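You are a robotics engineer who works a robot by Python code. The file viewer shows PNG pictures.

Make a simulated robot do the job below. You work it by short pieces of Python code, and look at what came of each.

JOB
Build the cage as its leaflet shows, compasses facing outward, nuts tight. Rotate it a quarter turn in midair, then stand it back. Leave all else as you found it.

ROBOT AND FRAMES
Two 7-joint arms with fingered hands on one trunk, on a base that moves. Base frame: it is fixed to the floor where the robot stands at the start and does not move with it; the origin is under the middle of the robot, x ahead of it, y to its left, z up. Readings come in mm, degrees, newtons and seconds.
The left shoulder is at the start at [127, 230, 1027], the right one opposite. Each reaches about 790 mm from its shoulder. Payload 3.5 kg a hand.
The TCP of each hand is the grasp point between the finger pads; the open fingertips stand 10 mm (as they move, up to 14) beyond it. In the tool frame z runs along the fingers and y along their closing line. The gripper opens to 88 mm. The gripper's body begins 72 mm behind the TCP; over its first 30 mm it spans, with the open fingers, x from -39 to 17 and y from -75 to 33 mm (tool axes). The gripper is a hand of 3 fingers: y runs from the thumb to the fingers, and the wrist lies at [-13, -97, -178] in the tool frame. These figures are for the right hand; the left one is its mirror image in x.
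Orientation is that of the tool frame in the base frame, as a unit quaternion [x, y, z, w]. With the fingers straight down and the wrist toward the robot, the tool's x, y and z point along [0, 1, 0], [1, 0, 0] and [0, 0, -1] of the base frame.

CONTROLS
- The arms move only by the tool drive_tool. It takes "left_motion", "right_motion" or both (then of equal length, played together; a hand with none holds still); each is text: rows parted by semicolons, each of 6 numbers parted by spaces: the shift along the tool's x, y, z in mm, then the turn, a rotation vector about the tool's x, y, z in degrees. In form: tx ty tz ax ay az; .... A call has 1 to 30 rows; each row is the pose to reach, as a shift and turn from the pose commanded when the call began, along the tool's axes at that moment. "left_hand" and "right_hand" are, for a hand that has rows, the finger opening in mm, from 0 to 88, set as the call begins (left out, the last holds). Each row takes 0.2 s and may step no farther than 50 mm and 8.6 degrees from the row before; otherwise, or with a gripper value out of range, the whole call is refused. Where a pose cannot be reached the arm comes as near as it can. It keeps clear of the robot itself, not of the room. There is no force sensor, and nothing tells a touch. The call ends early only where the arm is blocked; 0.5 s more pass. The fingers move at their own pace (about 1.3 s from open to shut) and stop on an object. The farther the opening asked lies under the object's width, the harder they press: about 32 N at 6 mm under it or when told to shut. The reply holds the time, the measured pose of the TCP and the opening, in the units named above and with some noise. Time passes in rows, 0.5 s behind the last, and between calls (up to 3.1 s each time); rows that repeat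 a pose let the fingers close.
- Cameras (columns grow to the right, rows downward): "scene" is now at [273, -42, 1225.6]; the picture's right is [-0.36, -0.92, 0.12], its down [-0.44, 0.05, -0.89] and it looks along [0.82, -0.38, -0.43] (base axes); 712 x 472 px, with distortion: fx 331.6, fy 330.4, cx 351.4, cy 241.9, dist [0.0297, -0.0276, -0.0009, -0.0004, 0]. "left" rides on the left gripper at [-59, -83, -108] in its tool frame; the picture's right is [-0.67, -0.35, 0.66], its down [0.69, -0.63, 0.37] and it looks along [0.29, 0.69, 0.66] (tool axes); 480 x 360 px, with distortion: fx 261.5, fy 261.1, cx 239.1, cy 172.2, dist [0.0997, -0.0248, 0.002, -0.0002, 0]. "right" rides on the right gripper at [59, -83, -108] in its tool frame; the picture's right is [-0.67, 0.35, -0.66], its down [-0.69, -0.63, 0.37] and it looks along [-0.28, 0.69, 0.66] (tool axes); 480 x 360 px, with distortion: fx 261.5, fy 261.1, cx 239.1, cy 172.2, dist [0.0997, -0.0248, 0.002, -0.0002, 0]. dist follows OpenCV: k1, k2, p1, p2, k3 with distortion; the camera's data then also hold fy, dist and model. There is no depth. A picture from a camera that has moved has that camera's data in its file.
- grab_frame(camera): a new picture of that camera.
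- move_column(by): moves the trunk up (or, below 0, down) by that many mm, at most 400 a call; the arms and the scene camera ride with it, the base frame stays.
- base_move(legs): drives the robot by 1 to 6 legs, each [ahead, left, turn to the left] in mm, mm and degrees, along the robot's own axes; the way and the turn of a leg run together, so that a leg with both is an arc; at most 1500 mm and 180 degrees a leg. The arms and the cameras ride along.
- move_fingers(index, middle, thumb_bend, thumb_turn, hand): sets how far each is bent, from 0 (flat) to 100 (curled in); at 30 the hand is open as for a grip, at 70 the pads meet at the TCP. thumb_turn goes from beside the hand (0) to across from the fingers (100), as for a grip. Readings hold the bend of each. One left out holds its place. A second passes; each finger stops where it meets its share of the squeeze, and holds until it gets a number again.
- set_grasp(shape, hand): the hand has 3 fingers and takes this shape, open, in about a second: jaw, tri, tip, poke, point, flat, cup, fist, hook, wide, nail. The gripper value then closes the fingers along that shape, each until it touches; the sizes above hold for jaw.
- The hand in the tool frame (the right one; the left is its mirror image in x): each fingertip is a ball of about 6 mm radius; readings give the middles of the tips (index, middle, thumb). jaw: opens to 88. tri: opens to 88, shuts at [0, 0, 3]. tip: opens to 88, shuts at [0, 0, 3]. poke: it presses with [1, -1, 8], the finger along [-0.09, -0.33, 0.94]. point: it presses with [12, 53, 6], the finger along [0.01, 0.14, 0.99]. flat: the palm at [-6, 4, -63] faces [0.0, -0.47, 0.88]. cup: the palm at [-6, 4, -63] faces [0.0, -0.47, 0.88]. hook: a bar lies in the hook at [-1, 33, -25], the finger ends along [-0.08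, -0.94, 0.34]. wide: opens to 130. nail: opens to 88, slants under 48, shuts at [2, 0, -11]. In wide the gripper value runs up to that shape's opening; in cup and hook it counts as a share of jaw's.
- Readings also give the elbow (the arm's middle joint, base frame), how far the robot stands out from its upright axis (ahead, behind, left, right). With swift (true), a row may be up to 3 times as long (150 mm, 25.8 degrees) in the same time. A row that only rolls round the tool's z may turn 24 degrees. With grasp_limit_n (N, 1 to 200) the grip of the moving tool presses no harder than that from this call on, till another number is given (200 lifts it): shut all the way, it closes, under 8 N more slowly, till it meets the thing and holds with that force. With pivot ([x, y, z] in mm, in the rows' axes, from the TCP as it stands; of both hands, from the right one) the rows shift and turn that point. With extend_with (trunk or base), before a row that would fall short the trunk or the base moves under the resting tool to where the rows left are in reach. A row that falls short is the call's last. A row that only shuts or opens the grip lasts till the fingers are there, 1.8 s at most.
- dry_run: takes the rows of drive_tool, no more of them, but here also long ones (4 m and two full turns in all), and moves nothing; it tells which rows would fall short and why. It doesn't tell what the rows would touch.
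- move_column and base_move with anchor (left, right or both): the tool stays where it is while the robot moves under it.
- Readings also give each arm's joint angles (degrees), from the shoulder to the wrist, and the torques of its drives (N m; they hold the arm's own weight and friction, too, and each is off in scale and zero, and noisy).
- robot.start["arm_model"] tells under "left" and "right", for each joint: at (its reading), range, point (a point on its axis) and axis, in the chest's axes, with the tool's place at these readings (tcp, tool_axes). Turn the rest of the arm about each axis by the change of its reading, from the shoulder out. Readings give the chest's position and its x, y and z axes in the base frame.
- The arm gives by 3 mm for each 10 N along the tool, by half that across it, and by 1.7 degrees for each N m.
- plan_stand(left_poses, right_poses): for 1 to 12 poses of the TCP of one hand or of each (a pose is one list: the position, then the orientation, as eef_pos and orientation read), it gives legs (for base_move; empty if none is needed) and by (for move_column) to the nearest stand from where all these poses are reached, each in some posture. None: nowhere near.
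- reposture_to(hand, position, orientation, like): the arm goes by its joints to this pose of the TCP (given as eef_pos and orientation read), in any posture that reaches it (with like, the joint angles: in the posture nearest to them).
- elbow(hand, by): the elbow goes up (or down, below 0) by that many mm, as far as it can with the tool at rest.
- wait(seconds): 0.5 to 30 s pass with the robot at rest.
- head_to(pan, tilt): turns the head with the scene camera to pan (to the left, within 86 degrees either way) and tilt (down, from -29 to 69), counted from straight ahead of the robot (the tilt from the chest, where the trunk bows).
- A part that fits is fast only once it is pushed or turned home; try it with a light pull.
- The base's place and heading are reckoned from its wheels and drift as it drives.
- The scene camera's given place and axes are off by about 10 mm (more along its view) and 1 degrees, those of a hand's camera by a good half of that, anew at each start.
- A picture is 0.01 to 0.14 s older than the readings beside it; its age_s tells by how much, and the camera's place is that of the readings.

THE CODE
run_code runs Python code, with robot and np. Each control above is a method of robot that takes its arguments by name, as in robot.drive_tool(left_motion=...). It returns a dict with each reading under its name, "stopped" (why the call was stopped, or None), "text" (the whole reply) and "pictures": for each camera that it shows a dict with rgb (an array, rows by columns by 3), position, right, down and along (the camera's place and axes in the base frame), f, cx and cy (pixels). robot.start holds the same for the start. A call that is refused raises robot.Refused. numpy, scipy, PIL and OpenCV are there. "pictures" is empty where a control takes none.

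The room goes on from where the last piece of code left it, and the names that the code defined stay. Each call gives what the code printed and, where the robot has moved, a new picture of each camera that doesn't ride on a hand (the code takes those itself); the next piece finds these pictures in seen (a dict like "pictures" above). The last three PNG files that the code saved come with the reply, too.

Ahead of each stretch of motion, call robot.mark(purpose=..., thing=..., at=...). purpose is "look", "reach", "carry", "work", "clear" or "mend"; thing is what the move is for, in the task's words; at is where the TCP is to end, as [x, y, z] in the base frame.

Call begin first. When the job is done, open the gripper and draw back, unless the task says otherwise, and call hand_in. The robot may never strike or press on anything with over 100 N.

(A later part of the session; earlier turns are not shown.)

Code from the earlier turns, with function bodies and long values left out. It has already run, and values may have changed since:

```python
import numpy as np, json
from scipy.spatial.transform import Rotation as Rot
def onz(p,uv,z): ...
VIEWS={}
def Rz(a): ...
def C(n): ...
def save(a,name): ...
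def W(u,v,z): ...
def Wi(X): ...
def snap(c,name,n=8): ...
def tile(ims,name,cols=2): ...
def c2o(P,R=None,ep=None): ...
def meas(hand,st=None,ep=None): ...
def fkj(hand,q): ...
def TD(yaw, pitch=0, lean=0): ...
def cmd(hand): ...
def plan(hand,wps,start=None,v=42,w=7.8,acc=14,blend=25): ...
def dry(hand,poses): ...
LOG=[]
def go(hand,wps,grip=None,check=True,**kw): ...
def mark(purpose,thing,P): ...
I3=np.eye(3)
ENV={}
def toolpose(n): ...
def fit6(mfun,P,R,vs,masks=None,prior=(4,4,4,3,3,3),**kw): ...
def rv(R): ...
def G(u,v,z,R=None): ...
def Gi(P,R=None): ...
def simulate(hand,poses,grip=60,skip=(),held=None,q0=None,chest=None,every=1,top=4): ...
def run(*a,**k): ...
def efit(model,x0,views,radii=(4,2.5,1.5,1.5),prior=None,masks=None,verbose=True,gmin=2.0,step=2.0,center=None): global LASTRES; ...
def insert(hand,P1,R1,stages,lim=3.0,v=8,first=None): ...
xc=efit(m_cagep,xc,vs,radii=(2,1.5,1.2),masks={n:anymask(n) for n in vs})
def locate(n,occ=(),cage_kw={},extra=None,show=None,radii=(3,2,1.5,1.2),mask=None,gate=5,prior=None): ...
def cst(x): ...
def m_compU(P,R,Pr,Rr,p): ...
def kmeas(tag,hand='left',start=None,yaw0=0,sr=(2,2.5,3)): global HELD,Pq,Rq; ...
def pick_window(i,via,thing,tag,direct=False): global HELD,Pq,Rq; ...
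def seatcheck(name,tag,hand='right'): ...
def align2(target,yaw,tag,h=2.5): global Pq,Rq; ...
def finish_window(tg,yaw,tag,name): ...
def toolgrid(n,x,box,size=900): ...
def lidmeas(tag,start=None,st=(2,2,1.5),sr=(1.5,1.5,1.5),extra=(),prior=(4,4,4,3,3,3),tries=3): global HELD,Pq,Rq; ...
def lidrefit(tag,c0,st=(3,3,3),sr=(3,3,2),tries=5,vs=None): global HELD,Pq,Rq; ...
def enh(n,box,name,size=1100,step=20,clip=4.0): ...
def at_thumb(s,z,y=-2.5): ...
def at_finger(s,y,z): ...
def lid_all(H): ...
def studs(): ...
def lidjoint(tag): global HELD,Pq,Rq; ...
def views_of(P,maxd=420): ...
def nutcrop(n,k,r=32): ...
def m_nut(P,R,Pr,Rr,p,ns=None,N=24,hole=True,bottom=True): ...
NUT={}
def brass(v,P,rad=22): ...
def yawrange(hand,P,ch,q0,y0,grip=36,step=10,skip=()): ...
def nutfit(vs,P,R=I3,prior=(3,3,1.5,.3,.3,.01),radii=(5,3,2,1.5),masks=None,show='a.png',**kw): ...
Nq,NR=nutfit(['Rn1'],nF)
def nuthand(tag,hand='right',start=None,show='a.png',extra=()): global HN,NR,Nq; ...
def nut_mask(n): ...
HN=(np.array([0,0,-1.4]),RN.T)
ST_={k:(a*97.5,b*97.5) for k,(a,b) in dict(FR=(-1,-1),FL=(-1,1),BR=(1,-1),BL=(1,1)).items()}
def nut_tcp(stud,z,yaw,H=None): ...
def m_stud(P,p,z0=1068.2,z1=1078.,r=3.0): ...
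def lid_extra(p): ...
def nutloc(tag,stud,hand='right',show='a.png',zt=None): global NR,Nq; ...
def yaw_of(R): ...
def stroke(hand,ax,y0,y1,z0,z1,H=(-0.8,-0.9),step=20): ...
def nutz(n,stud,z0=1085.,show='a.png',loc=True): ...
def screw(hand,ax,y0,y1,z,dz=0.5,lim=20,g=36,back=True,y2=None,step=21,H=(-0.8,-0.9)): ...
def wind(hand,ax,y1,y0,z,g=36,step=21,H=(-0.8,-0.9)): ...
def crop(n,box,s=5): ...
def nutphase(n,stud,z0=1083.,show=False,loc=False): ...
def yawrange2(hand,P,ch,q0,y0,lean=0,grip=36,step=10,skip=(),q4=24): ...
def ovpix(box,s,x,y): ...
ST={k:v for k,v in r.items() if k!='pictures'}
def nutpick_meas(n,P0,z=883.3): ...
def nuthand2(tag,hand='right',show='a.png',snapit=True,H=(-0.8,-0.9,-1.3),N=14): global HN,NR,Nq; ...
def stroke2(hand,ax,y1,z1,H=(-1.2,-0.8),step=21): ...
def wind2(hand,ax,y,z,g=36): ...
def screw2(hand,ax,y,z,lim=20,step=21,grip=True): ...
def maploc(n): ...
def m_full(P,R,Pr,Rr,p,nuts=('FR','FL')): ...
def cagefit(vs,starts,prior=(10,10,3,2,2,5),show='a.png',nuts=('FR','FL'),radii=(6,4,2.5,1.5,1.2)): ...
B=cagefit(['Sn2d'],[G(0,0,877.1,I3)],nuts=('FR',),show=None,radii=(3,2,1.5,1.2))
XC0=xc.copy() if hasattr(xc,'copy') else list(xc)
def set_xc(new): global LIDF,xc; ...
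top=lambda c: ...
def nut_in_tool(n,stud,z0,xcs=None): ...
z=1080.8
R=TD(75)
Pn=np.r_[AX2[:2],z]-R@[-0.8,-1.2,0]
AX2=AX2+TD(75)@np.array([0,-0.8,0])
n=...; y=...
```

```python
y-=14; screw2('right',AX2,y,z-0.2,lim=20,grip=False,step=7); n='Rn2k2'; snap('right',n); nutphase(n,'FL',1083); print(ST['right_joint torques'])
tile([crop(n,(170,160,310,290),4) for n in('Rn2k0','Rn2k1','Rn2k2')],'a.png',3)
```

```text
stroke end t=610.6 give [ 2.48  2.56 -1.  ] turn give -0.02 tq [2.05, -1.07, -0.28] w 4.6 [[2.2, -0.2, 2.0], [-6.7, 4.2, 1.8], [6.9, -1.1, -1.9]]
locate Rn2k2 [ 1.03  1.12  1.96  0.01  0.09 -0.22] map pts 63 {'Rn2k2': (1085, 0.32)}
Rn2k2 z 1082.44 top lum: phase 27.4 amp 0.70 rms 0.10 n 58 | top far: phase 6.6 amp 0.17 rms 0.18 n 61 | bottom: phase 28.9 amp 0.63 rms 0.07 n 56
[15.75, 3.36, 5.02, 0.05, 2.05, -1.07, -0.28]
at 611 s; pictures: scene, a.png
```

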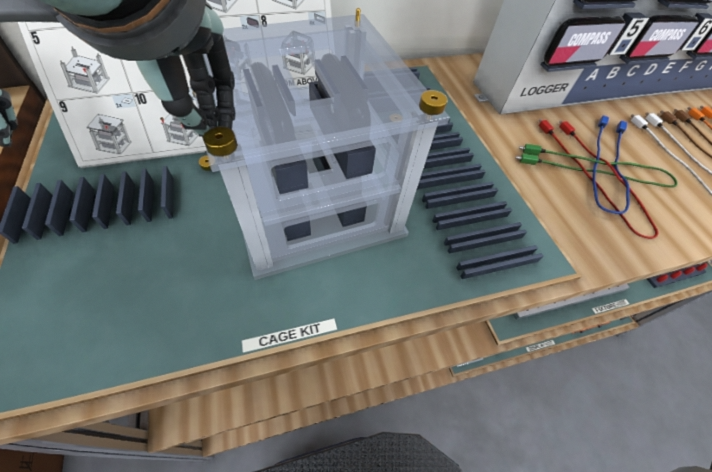

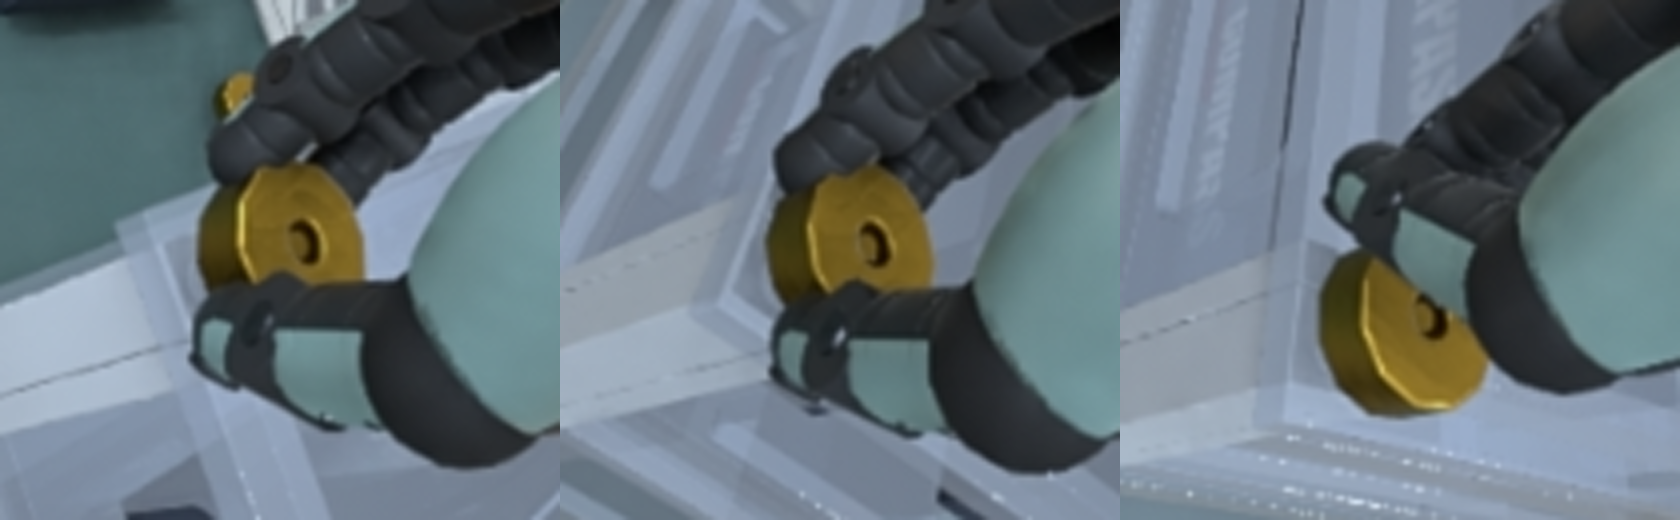

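```python
snap('scene','Sn2l'); maploc('Sn2l'); P0,R0=G(0,0,877.1,I3)
CG=cagefit(['Sn2l'],[(P0+[du,dv,0],Rz(a)@R0) for du,dv,a in((-3,-3,2.5),(-2,-1,2),(-5,-2,3),(0,-4,3),(-4,0,3),(-1,-2,1))])
Nw=CG[0]+CG[1]@(np.array([*ST_['FL'],1081.8])-[0,0,877.1]); Pm,Rm=meas('right'); print('nut',Nw,'in tool',Rm.T@(Nw-Pm),Pm,cmd('right')[0])
```

```text
maploc Sn2l [-0.03  0.11 -0.17 -0.01 -0.02 -0.04] 91
1195 [ -9.97   4.16 877.93] [0.06 0.07 5.44] {'Sn2l': (1601, 0.17)}
1194 [ -9.98   4.16 877.93] [0.06 0.07 5.44] {'Sn2l': (1600, 0.17)}
1193 [ -9.9    4.04 877.85] [0.05 0.07 5.38] {'Sn2l': (1599, 0.17)}
nut [-116.02   91.76 1082.86] in tool [-8.18 -8.56 -3.25] [-105.27   96.71 1079.6 ] [-107.75   94.15 1080.6 ]
at 611 s; pictures: a.png
```

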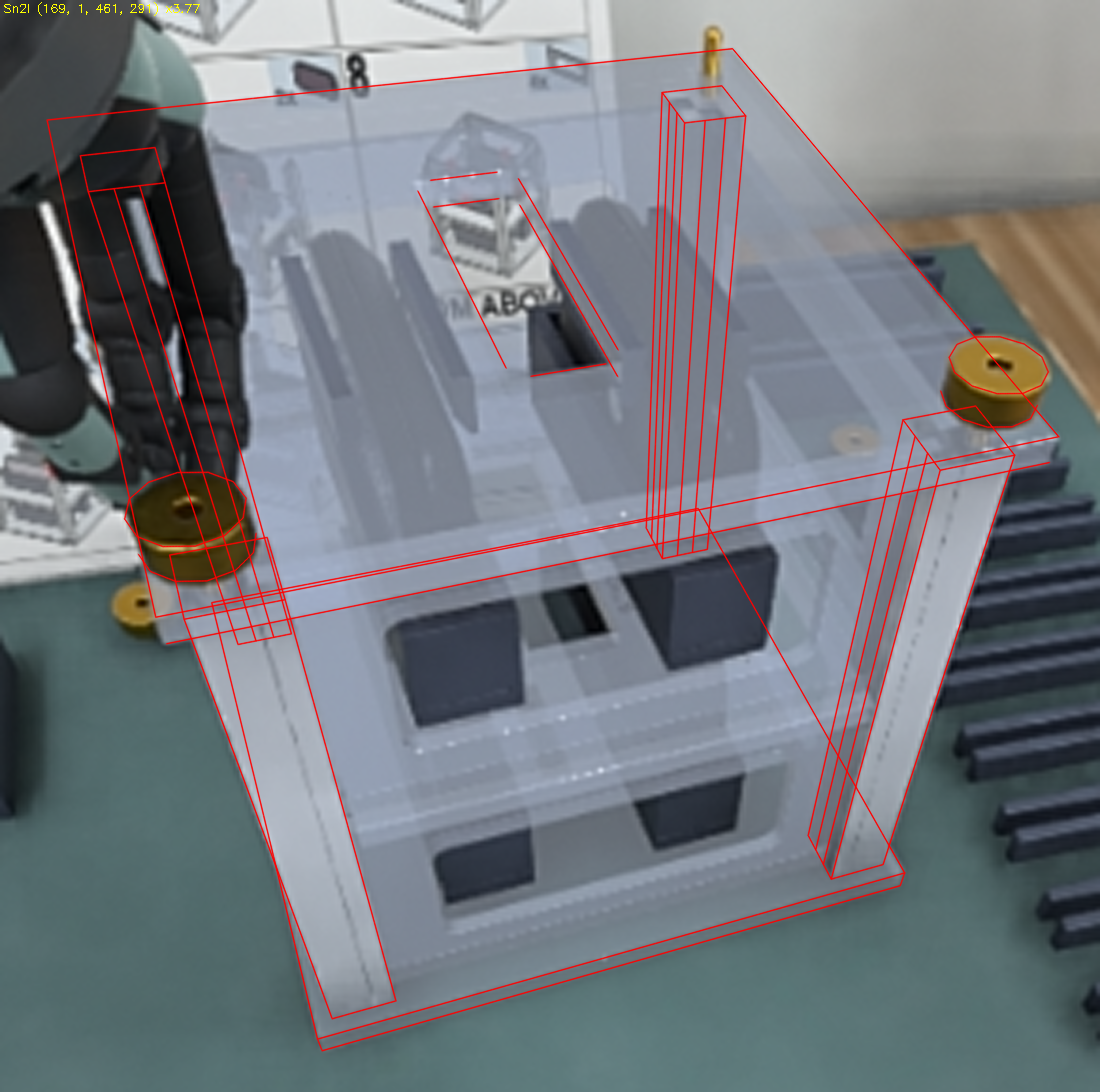

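```python
P,R=cmd('right'); P1=P+[8,4,0]; P2=np.array([Nw[0],Nw[1],1102.]); mark('mend','nut',P2)
go('right',[(P1,R,3,2),(P1+[0,0,21],R,12)],check=False,quiet=True)
go('right',[(P2,TD(40))],grip=36,w=8)
snap('scene','Sn2m'); snap('right','Rn2m'); maploc('Sn2m')
CG=cagefit(['Sn2m'],[(CG[0],CG[1])],show=None)
d=top(CG)-top(B); dy=rv(CG[1])[2]-rv(B[1])[2]; xprev=xc.copy(); set_xc([XC0[0]+d[0],XC0[1]+d[1],XC0[2]+dy,XC0[3]])
nutz('Rn2m','FL',1083.2); nutphase('Rn2m','FL',1083.2); print('cage yaw change',xc[2]-xprev[2]); print(toolpose('Rn2m')[0],cmd('right')[0],G(*ST_['FL'],0))
```

```text
dry right 10 every row is in reach
t=614.6 right at [-114.19   90.22 1101.1 ] meas-cmd [ 1.83 -1.55 -0.9 ] [ 0.    0.   -0.06] grip 33.5 q [118.  51. -62. 116. 116. -92.  84.] elbow [-186. -264. 1228.]
maploc Sn2m [ 0.17  0.06 -0.03 -0.   -0.01 -0.03] 117
1299 [-10.18   4.62 878.43] [ 0.08 -0.02  5.53] {'Sn2m': (1793, 0.19)}
xc [-10.39   4.76   5.65   1.23] ['postFL', 'studFL', 'postFR', 'studFR', 'postBL', 'studBL', 'postBR', 'studBR', 'base', 'cr1', 'cr2', 'k1', 'k2', 'wB', 'wL', 'wF', 'wR', 'deck', 'cr3', 'cr4', 'k3', 'k4', 'wB2', 'wL2', 'wR2', 'wF2', 'lid', 'nutFR']
locate Rn2m [ 0.31 -0.13 -0.13  0.07  0.08 -0.01] map pts 114 {'Rn2m': (710, 0.2)}
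Rn2m nut top [  -0.17   -0.24 1081.78] z 1083.01 {'Rn2m': (84, 0.21)}
Rn2m z 1083.18 top lum: phase 25.1 amp 0.17 rms 0.04 n 87 | top far: phase 24.9 amp 0.07 rms 0.03 n 113 | bottom: phase 26.7 amp 0.16 rms 0.02 n 94
cage yaw change 2.3740631482476484
[-115.15   91.37 1102.99] [-116.02   91.76 1102.  ] [-117.01   92.19    1.23]
at 615 s; pictures: scene, a.png
```

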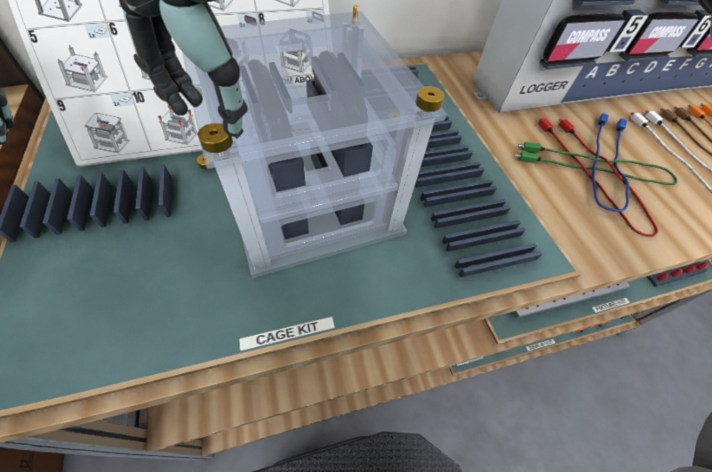

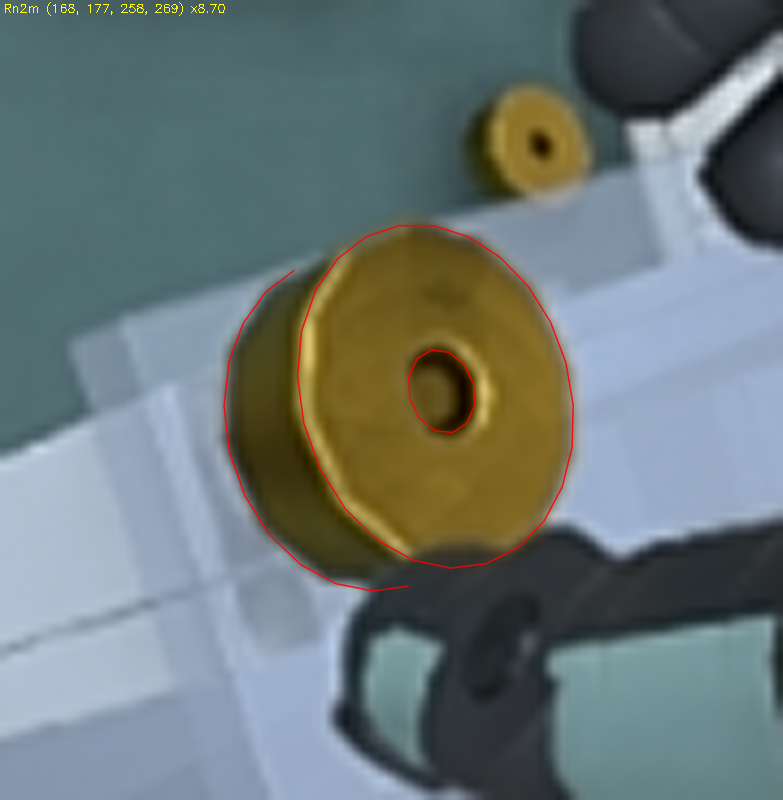

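```python
R=TD(40); offs=(toolpose('Rn2m')[0]-cmd('right')[0]); Pn=np.r_[G(*ST_['FL'],0)[:2]-offs[:2]*.7,1080.5]-R@[0.2,-0.9,0]; mark('work','nut',Pn)
go('right',[(Pn,R,8)],check=False)
snap('right','Rn2n'); nutz('Rn2n','FL',1083.1); nutphase('Rn2n','FL',1083.1); print(nut_in_tool('Rn2n',None,1083.1),ST['right_fingertips'],ST['right_joint torques'])
```

```text
t=615.5 right at [-117.62   92.74 1080.6 ] meas-cmd [-0.82 -0.15  0.1 ] [-0.05 -0.1  -0.31] grip 33.5 q [116.  50. -64. 118. 112. -91.  86.] elbow [-178. -262. 1216.]
locate Rn2n [ 0.88 -0.28 -0.47 -0.06 -0.02 -0.04] map pts 111 {'Rn2n': (647, 0.18)}
Rn2n nut top [  -0.16   -0.27 1082.  ] z 1083.23 {'Rn2n': (85, 0.23)}
Rn2n z 1083.37 top lum: phase 25.9 amp 0.18 rms 0.03 n 109 | top far: phase 26.7 amp 0.09 rms 0.04 n 106 | bottom: phase 27.4 amp 0.14 rms 0.02 n 78
(array([-1.25, -0.93, -2.18]), array([-1.51, -0.56, -1.74]), (84, 0.22)) [[8.2, 22.9, 4.5], [-6.0, 23.4, 2.6], [-0.3, -24.5, 1.9]] [16.85, 1.74, 6.9, -1.56, -0.26, 0.14, 0.06]
at 616 s; pictures: scene, a.png
```

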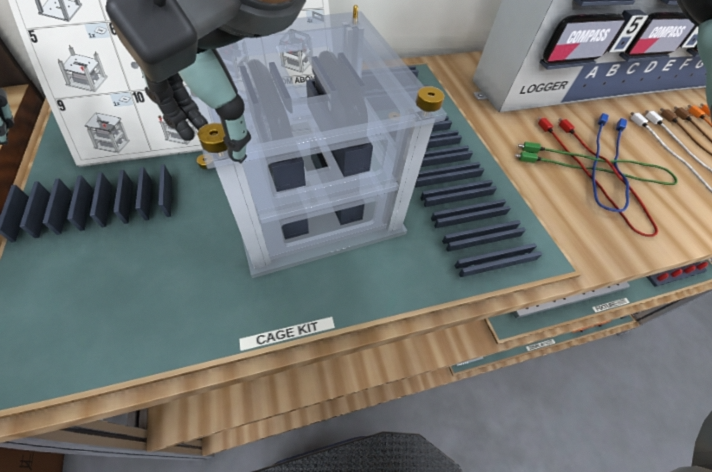

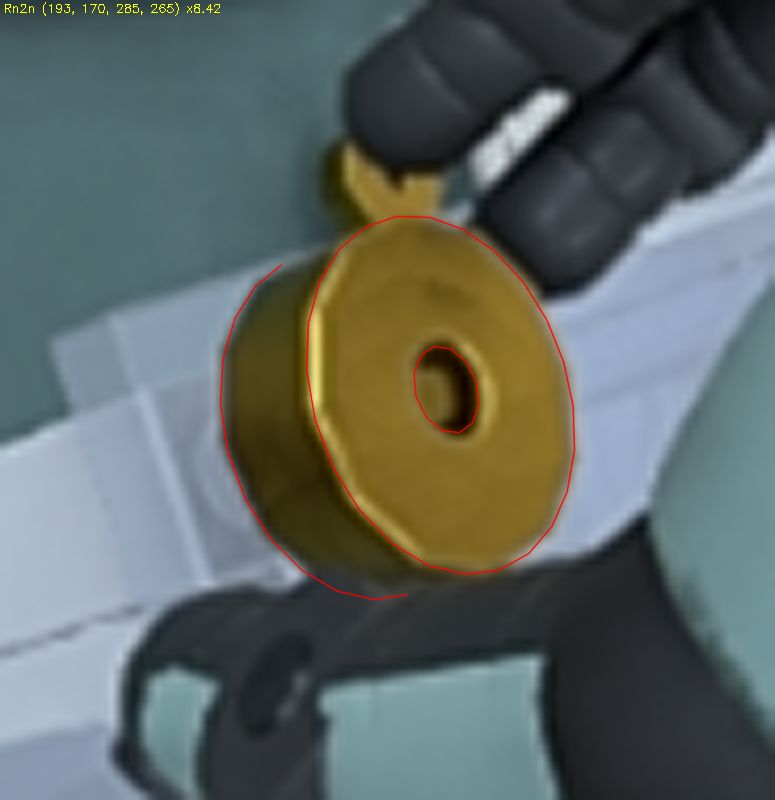

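```python
def snug(hand,stud,tag,dx,steps=(20,15),lim=30):
    s=1 if hand=='right' else -1
    P,R=cmd(hand); P=P+R@[dx,0,0]; y=yaw_of(R); ax=P+R@[0,-0.9,0]; k=hand[0]+'g'; mark('work','nut',P)
    for i,d in enumerate(steps):
        p=stroke(hand,ax,y,y-d,P[2],P[2],H=(0,-0.9),step=7.5); y-=d
        if i==0: run(**{hand:[(P,R)]*4+p,k:0},grasp_limit_n=lim,quiet=True)
        else: run(**{hand:p},quiet=True)
        F=np.array(ST[hand+'_fingertips']); Pm,Rm=meas(hand); Pc,Rc=cmd(hand); n=hand[0].upper()+tag+str(i); snap(hand,n)
        print('snug give',Rm.T@(Pm-Pc),'turn give %.2f'%np.degrees(Rot.from_matrix(Rm@Rc.T).as_rotvec())[2],'tq',ST[hand+'_joint torques'][4:],'w',ST[hand+'_gripper_width'],F.tolist())
        nutphase(n,stud,1083.1)
        if F[:2,1].min()<7.5 or abs(F[2,0])>9 or F[2,1]>-11.5: break
    return n
n=snug('right','FL','n2o',-1.3); save(crop(n,(170,160,310,290),6),'a.png')
```

```text
snug give [ 2.38 -1.18 -0.21] turn give 0.04 tq [-1.03, -1.96, -0.08] w 10.4 [[7.4, 9.4, 3.8], [-4.3, 13.6, 2.6], [-4.1, -15.2, 2.0]]
locate Rn2o0 [ 0.7  -0.73 -0.01 -0.06  0.03 -0.01] map pts 169 {'Rn2o0': (902, 0.21)}
Rn2o0 z 1083.58 top lum: phase 24.7 amp 0.16 rms 0.04 n 67 | top far: phase 26.1 amp 0.05 rms 0.03 n 89 | bottom: phase 27.6 amp 0.12 rms 0.05 n 71
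snug give [-0.51 -0.42  0.6 ] turn give -0.17 tq [-0.8, -1.28, 0.07] w 10.4 [[11.1, 10.1, 4.3], [-4.0, 13.2, 1.5], [-3.6, -14.4, 2.6]]
locate Rn2o1 [ 0.42 -0.33 -0.45  0.03  0.06 -0.16] map pts 145 {'Rn2o1': (1490, 0.23)}
Rn2o1 z 1083.46 top lum: phase 27.7 amp 0.15 rms 0.05 n 73 | top far: phase 23.8 amp 0.07 rms 0.02 n 101 | bottom: phase 26.7 amp 0.12 rms 0.03 n 84
at 618 s; pictures: scene, a.png
```

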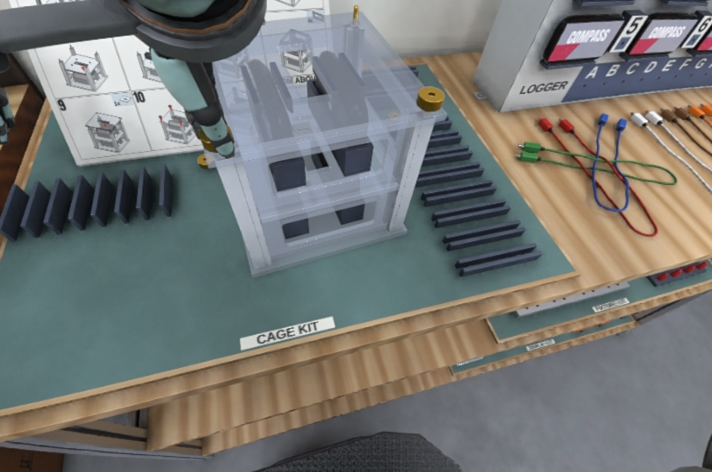

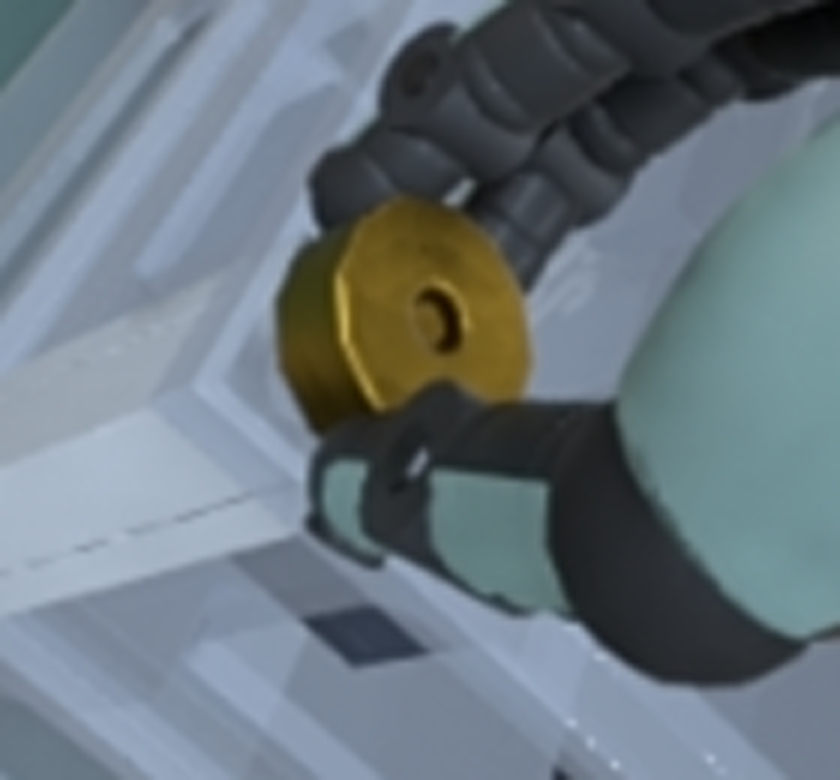

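```python
def wrench(hand,stA,stB):
    X,TA,Pj,J=fkj(hand,np.array(stA[hand+'_joint angles'])); J=np.r_[TA.T@J[:3]/1000,TA.T@J[3:]]
    dt=np.array(stA[hand+'_joint torques'])-np.array(stB[hand+'_joint torques']); sg=np.array([.8,.8,.6,.4,.15,.15,.03]); pr=np.array([15,15,15,.1,.1,1.])
    A=np.r_[J.T/sg[:,None],np.diag(1/pr)]; w=np.linalg.lstsq(A,np.r_[dt/sg,np.zeros(6)],rcond=None)[0]
    print('dt',dt,'wrench (tool)',w,'sd',np.sqrt(np.diag(np.linalg.inv(A.T@A)))[5].round(2)); return w
stA=ST; P,R=cmd('right'); mark('clear','nut',P+[0,0,30]); run(right=[(P,R)],rg=34,grasp_limit_n=20); wrench('right',stA,ST)
snap('right','Rn2p'); nutphase('Rn2p','FL',1083.1)
# nut 1, for comparison
i=[k for k,(st,c,ep) in enumerate(LOG) if abs(st['time_s']-523.2)<.06][0]; wrench('right',LOG[i][0],LOG[i+1][0])
```

```text
t=619.8 right at [-116.73   90.92 1081.2 ] meas-cmd [-0.97 -0.48  0.7 ] [-0.08 -0.24 -0.17] grip 35.3 q [ 134.   45.  -81.  116.  119. -102.  128.] elbow [-207. -216. 1286.]
dt [ 0.51  0.72 -0.34 -0.54 -0.36 -1.11  0.  ] wrench (tool) [-4.77  1.03 -2.54 -0.04 -0.04  0.16] sd 0.08
locate Rn2p [ 1.24  0.63  0.5  -0.   -0.07 -0.1 ] map pts 144 {'Rn2p': (1476, 0.23)}
Rn2p z 1083.35 top lum: phase 27.1 amp 0.15 rms 0.04 n 89 | top far: phase 24.8 amp 0.08 rms 0.02 n 112 | bottom: phase 25.6 amp 0.16 rms 0.04 n 86
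dt [ 1.57  0.18  1.18 -0.78 -0.2  -0.07  0.13] wrench (tool) [ 0.89 -0.36 -3.57  0.02 -0.01  0.11] sd 0.07
at 620 s; pictures: scene
```

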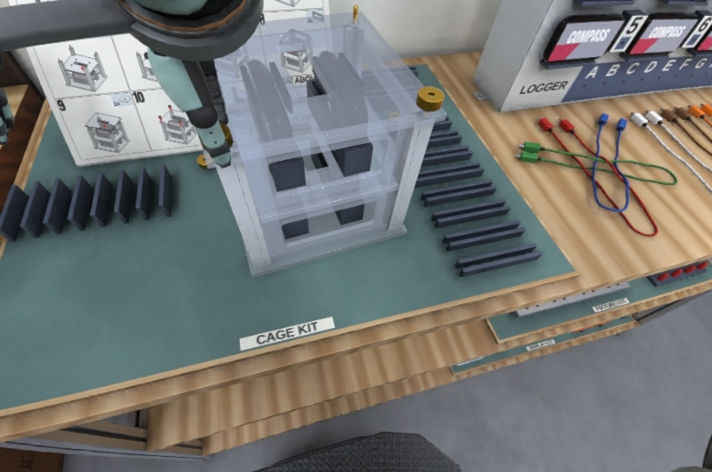

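```python
ENV['nutFL']=(G(*ST_['FL'],1075.5),Rz(xc[2]),np.array([25,25,15.]))
P,R=cmd('right'); hov=NUT['nB']+[0,0,32]
p=plan('right',[(P+[0,0,38],R,25),(np.array([60,-170,1125.]),TD(45),42,60),(hov+[-5,-5,60],TD(68),42,30),(hov,TD(70))])
q=simulate('right',p,grip=35,skip=('studFL','nutFL')); assert dry('right',p)
simulate('right',[(NUT['nB']-[0,0,2],TD(70))],grip=34,q0=q,skip=('table',))
mark('reach','nut',hov); run(right=p,rg=34); snap('right','Rn3a')
aB,i2=nutpick_meas('Rn3a',NUT['nB']); print(toolpose('Rn3a')[0]); tile([i2,crop('Rn3a',(100,100,340,330),3.2)],'a.png',2)
```

```text
sim 17 rows, ik err 0.0 q [ 85.  46. -48.  39. 133. -95. -35.] elbow [-169. -289. 1070.] [(14, 'idx1', 'lid', 0), (22, 'thumb1', 'racks', 16), (24, 'mid1', 'rackD', 16), (24, 'mid1', 'wL2', 0)]
dry right 17 every row is in reach
sim 1 rows, ik err 0.0 q [ 82.  45. -48.  38. 131. -92. -39.] elbow [-170. -287. 1053.] [(1, 'thumb1', 'racks', 0), (13, 'mid0', 'rackD', 0), (59, 'idx0', 'base', 0), (64, 'idx0', 'postBR', 0)]
t=624.2 right at [ 138.2  -185.88  915.7 ] meas-cmd [ 0.   -0.68  0.4 ] [-0.08  0.14 -0.33] grip 35.2 q [ 84.  48. -46.  43. 131. -96. -32.] elbow [-174. -304. 1067.]
Rn3a free fit [ 137.48 -185.64  883.64] (79, 0.12) on z [ 137.69 -185.48  883.3 ]
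[ 137.59 -185.75  915.42]
at 624 s; pictures: scene, a.png
```

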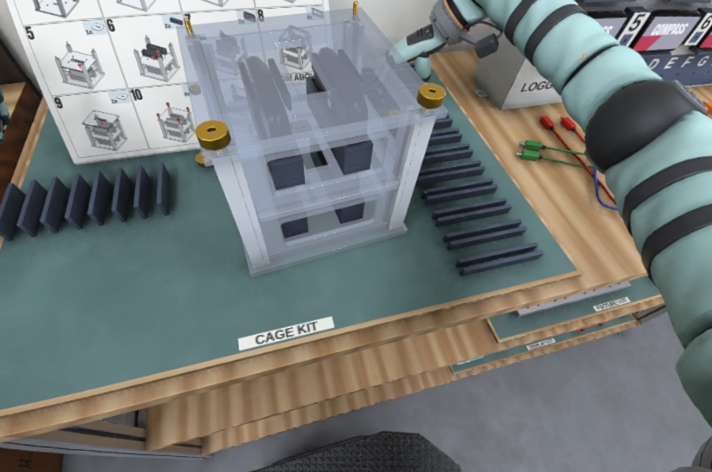

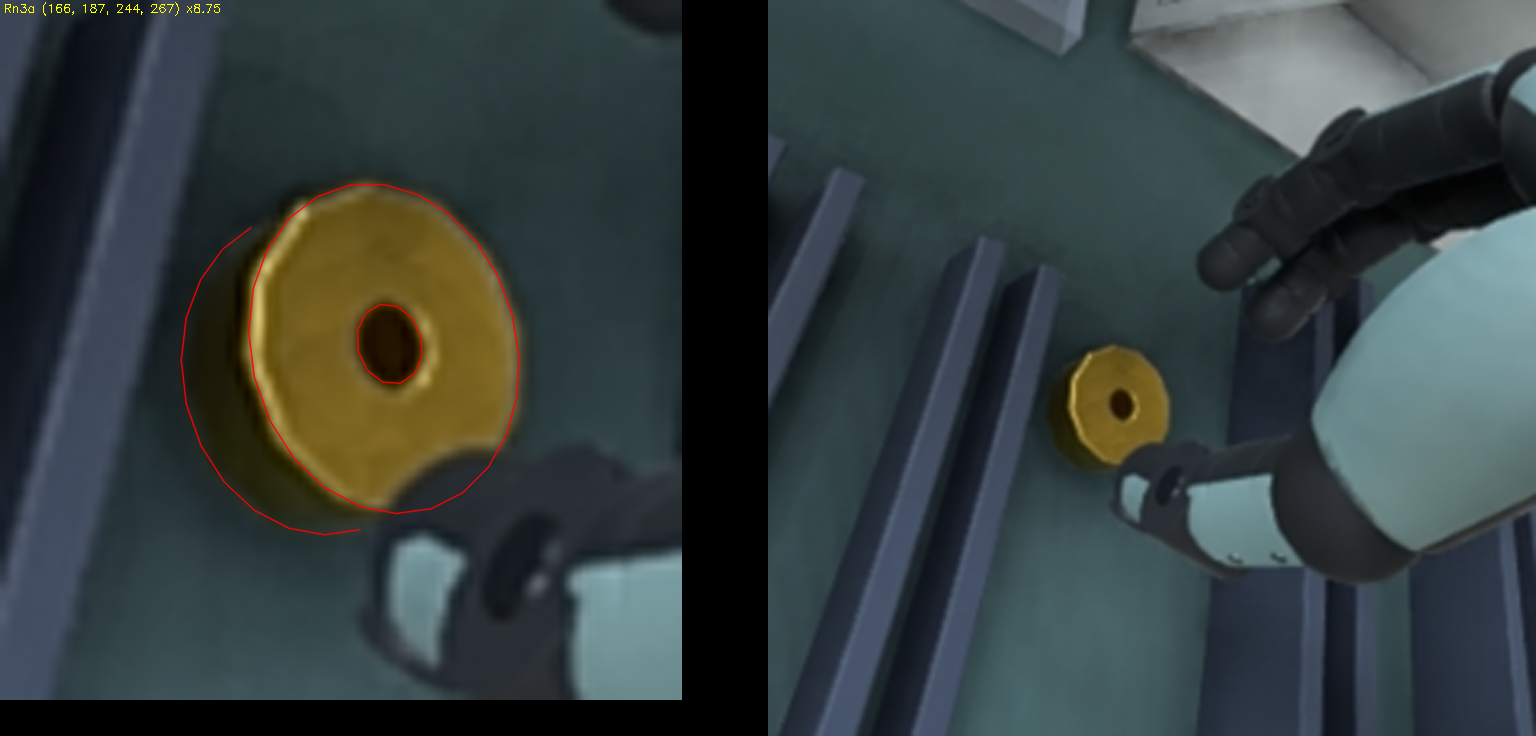

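```python
rail=[Wi(onz(C('Rn3a'),np.array(uv),W(0,0,884.5)[2])) for uv in((192.0,185),(155.4,329.5))]; print(rail)
NUT['nB']=np.array([137.6,-185.55,883.4]); R=TD(74); T=NUT['nB']-R@np.array([0.3,-0.9,-1.3]); off=toolpose('Rn3a')[0]-cmd('right')[0]; Pc=T-np.r_[off[:2]*.5,0.6]
print(T,off,'thumb gap',(T+R@[0,-24,0])[0]-7.5-max(r[0] for r in rail))
assert (T+R@[0,-24,0])[0]-7.5-max(r[0] for r in rail)>1
mark('reach','nut',Pc); go('right',[(Pc+[0,0,20],R,12,5),(Pc,R,10)],w=3)
nuthand2('n3b',H=(0.3,-.9,-1.3))
```

```text
[array([ 117.36, -164.21,  884.5 ]), array([ 117.45, -244.51,  884.5 ])]
[ 138.14 -184.77  882.1 ] [-0.61 -0.55  0.12] thumb gap 6.575694342373808
dry right 7 every row is in reach
t=626.0 right at [ 137.01 -184.93  881.4 ] meas-cmd [-1.43 -0.44 -0.1 ] [-0.2   0.16 -0.18] grip 35.2 q [ 82.  44. -44.  38. 131. -96. -40.] elbow [-171. -290. 1051.]
nut top in tool [-0.83 -2.07 -2.33] axis tilt (x,y) deg [ 0.8  -0.72] (83, 0.13) tips [[6.8, 23.4, 2.7], [-8.2, 23.0, 4.1], [-0.1, -23.8, 1.7]]
at 626 s; pictures: scene, a.png
```

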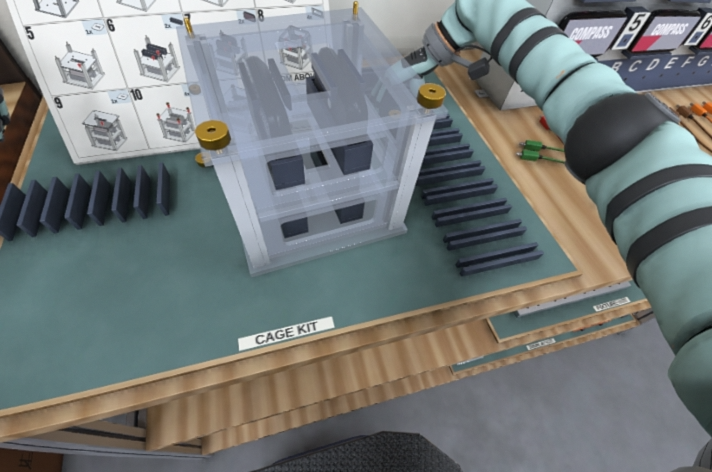

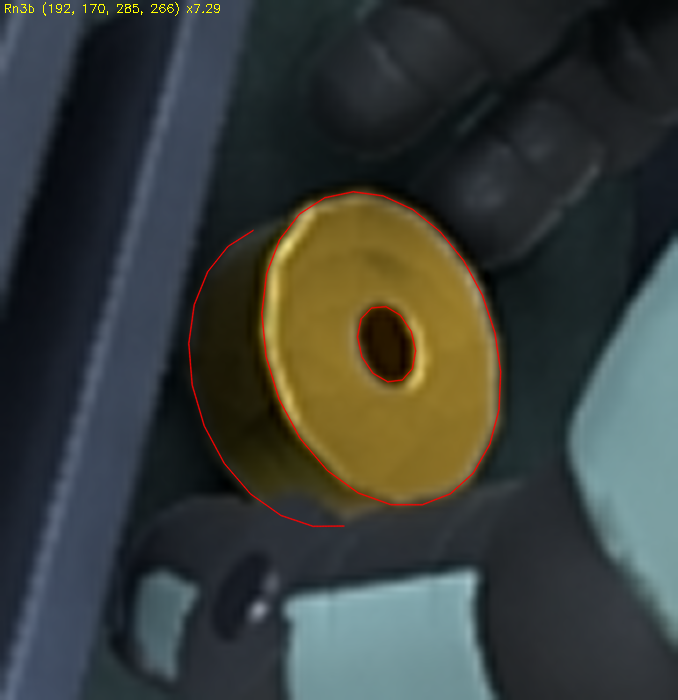

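```python
P,R=cmd('right'); mark('reach','nut',P)
run(right=[(P,R)],rg=0,grasp_limit_n=18,quiet=True); print(ST['right_gripper_width'],ST['right_fingertips'])
mark('carry','nut',P+[0,0,40]); go('right',[(P+[0,0,40],R,18)],check=False)
nuthand2('n3c')
Ph,Rh=nut_tcp('BR',1099.5,85); print(Ph)
p=plan('right',[(np.array([125,-175,1080.]),TD(76),42,30),(Ph+[8,-25,18],TD(82),42,15),(Ph,Rh)])
q=simulate('right',p,grip=14); dry('right',p)
p2=stroke('right',G(*ST_['BR'],0),85,-85,1085,1085,step=10); simulate('right',p2,q0=q,grip=14,skip=('studBR',))
```

```text
18.6 [[8.5, 11.1, 3.3], [-8.2, 14.1, 2.1], [0.6, -19.8, 2.2]]
t=628.3 right at [ 137.59 -185.1   922.3 ] meas-cmd [-0.85 -0.61  0.8 ] [-0.22  0.05 -0.18] grip 15.4 q [  86.   46.  -44.   39.  133. -101.  -35.] elbow [-167. -289. 1069.]
nut top in tool [-2.85 -1.6  -0.38] axis tilt (x,y) deg [0.8  0.56] (64, 0.14) tips [[7.5, 11.4, 3.3], [-7.9, 12.7, 2.1], [0.4, -16.7, 2.1]]
[  93.54  -80.82 1100.35]
sim 9 rows, ik err 0.0 q [ 105.   42.  -44.   42.  146. -121.  -13.] elbow [-155. -242. 1158.] [(10, 'thumb1', 'studBR', 8), (16, 'idx1', 'studBR', 7), (21, 'thumb1', 'lid', 8), (30, 'thumb1', 'postBR', 8)]
dry right 9 every row is in reach
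sim 17 rows, ik err 0.0 q [ 129.   27. -107.   41.  152. -141.  168.] elbow [-170. -133. 1231.] [(5, 'thumb1', 'lid', 0), (15, 'thumb1', 'postBR', 0), (15, 'thumb1', 'wB2', 9), (15, 'thumb1', 'wR2', 4)]
at 628 s; pictures: scene, a.png
```

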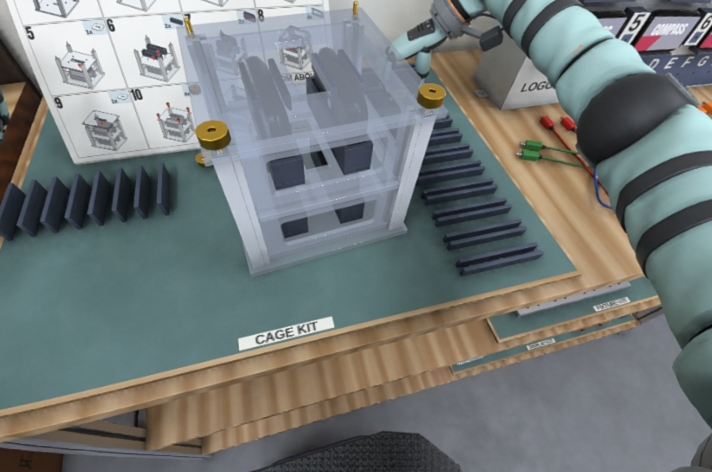

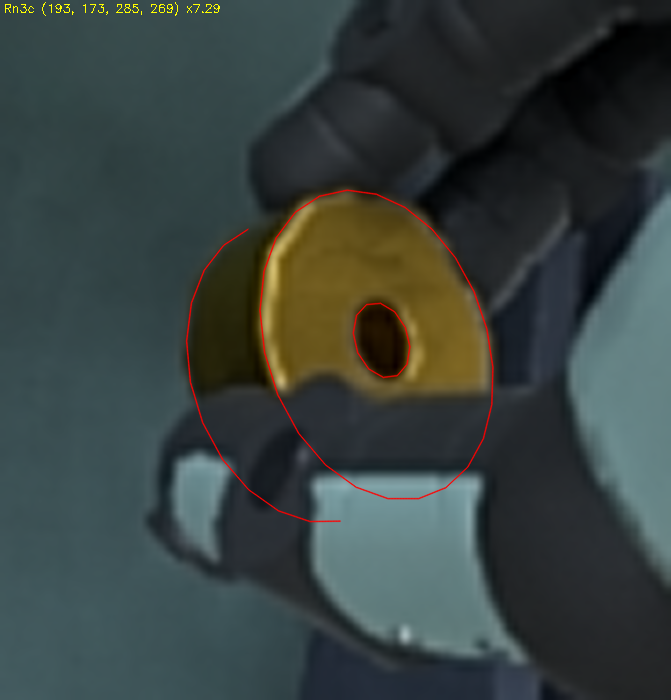

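```python
mark('carry','nut',Ph); run(right=p)
robot.mark(purpose='look',thing='nut',at=[round(float(x),1) for x in c2o(Ph)]); r=robot.head_to(pan=-8,tilt=30); ST={k:v for k,v in r.items() if k!='pictures'}
nuthand2('n3d',H=HN[0],show=None); nutloc('n3d','BR')
snap('scene','Sn3d'); locate('Sn3d',[],extra=lid_extra)
a,b=nutfit(['Rn3d','Sn3d'],Nq,NR,prior=(3,3,3,2,2,.01),radii=(3,2,1.5),masks={v:nut_mask(v) for v in('Rn3d','Sn3d')},show='b.png'); print(Gi(a)-[*ST_['BR'],0],a[2])
```

```text
t=630.5 right at [  92.97  -80.91 1101.7 ] meas-cmd [-0.57 -0.1   1.35] [-0.19  0.37 -0.05] grip 14.6 q [ 104.   43.  -42.   45.  146. -122.  -11.] elbow [-158. -246. 1155.]
nut top in tool [-2.73 -2.42 -1.11] axis tilt (x,y) deg [-1.5   1.16] (61, 0.2) tips [[7.8, 9.9, 3.1], [-7.0, 12.5, 2.6], [0.4, -16.7, 2.1]]
locate Rn3d [ 0.43  2.01  1.19  0.03  0.16 -0.09] map pts 13 {'Rn3d': (1356, 0.19)}
tool shift by locating [ 2.24 -0.26 -0.92] | nut top [  -1.     -0.17 1101.71] bottom [  -1.49   -0.33 1086.72] axis [1.79 0.8 ]
locate Sn3d [-0.22  0.11 -0.01 -0.    0.   -0.  ] map pts 286 {'Sn3d': (1847, 0.2)}
nut [  96.07  -81.87 1101.6 ] [-0.84  0.91 -4.94] {'Rn3d': (62, 0.23), 'Sn3d': (76, 0.11)}
[  -0.1     0.8  1100.36] 1101.5963446815283
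at 632 s; pictures: scene, a.png, b.png
```

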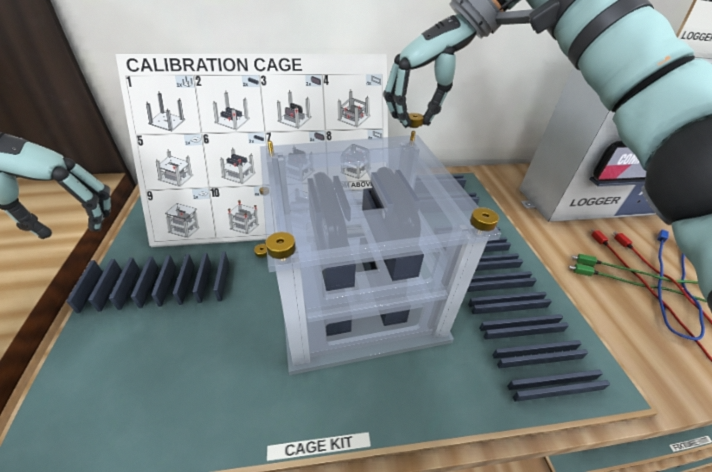

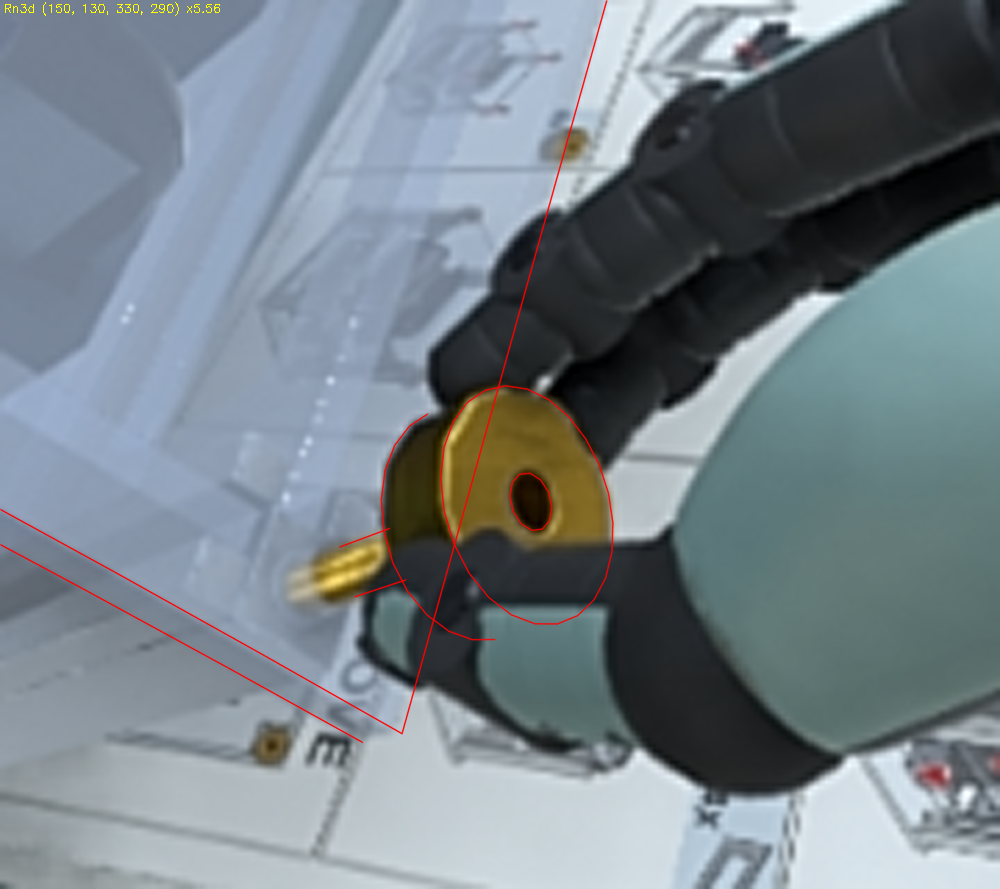

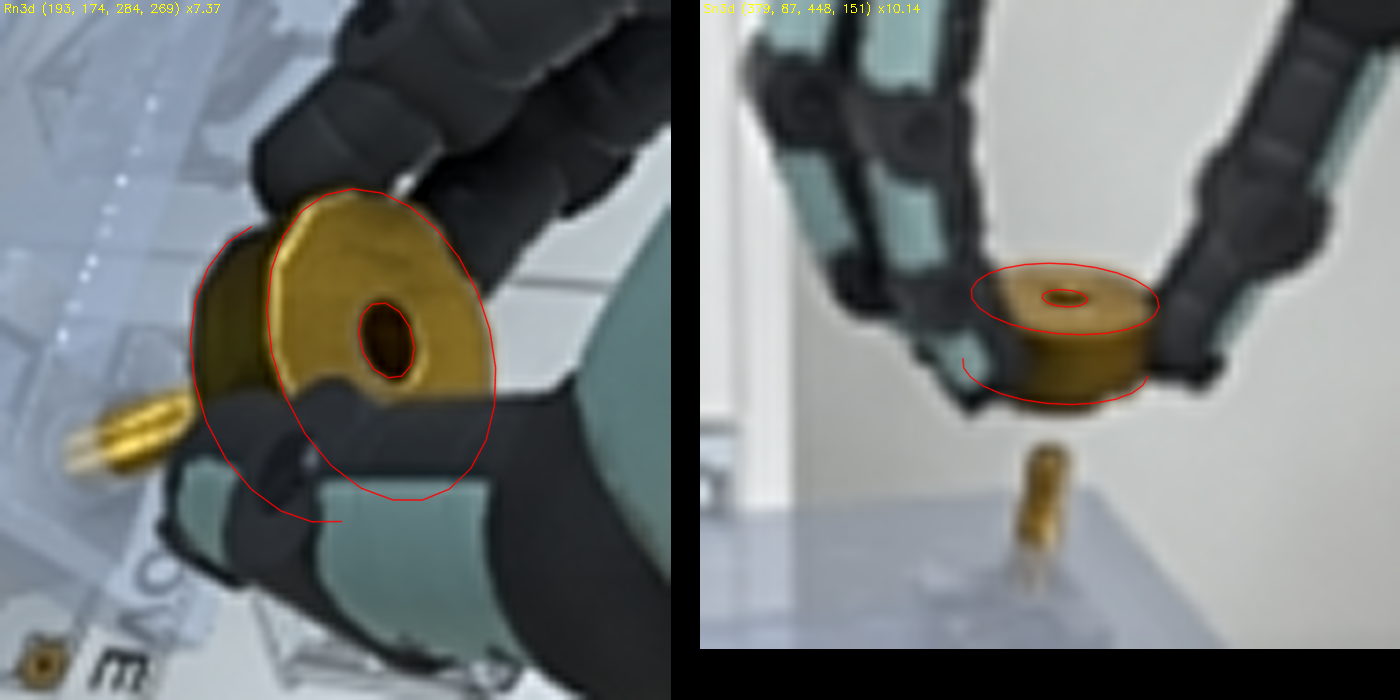

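```python
err=Rz(xc[2])@np.array([-0.5,0.4,0]); P,R=cmd('right'); P1=P-err; d=1102.0-1086.9; mark('carry','nut',P1-[0,0,d])
print(insert('right',P1,R,[d-4,d+0.5],lim=3.0,v=6))
nuthand2('n3e',H=HN[0],show=None); nutloc('n3e','BR')
```

```text
down 11.099999999999909: give [-0.88  0.53 -0.15] F [1.41 0.76 0.64]
  down 15.599999999999909: give [-0.76 -0.19  0.45] F [ 2.19  1.6  -2.61]
True
nut top in tool [-1.95 -2.63 -1.44] axis tilt (x,y) deg [ 0.55 -0.42] (58, 0.13) tips [[8.6, 8.9, 3.5], [-8.1, 13.1, 3.2], [0.8, -16.8, 1.7]]
locate Rn3e [ 0.63  0.65 -0.04  0.09  0.11 -0.15] map pts 11 {'Rn3e': (1330, 0.2)}
tool shift by locating [0.93 0.01 0.48] | nut top [  -0.94   -1.09 1086.48] bottom [  -0.83   -0.95 1071.48] axis [-0.39 -0.58]
at 634 s; pictures: scene, a.png
```

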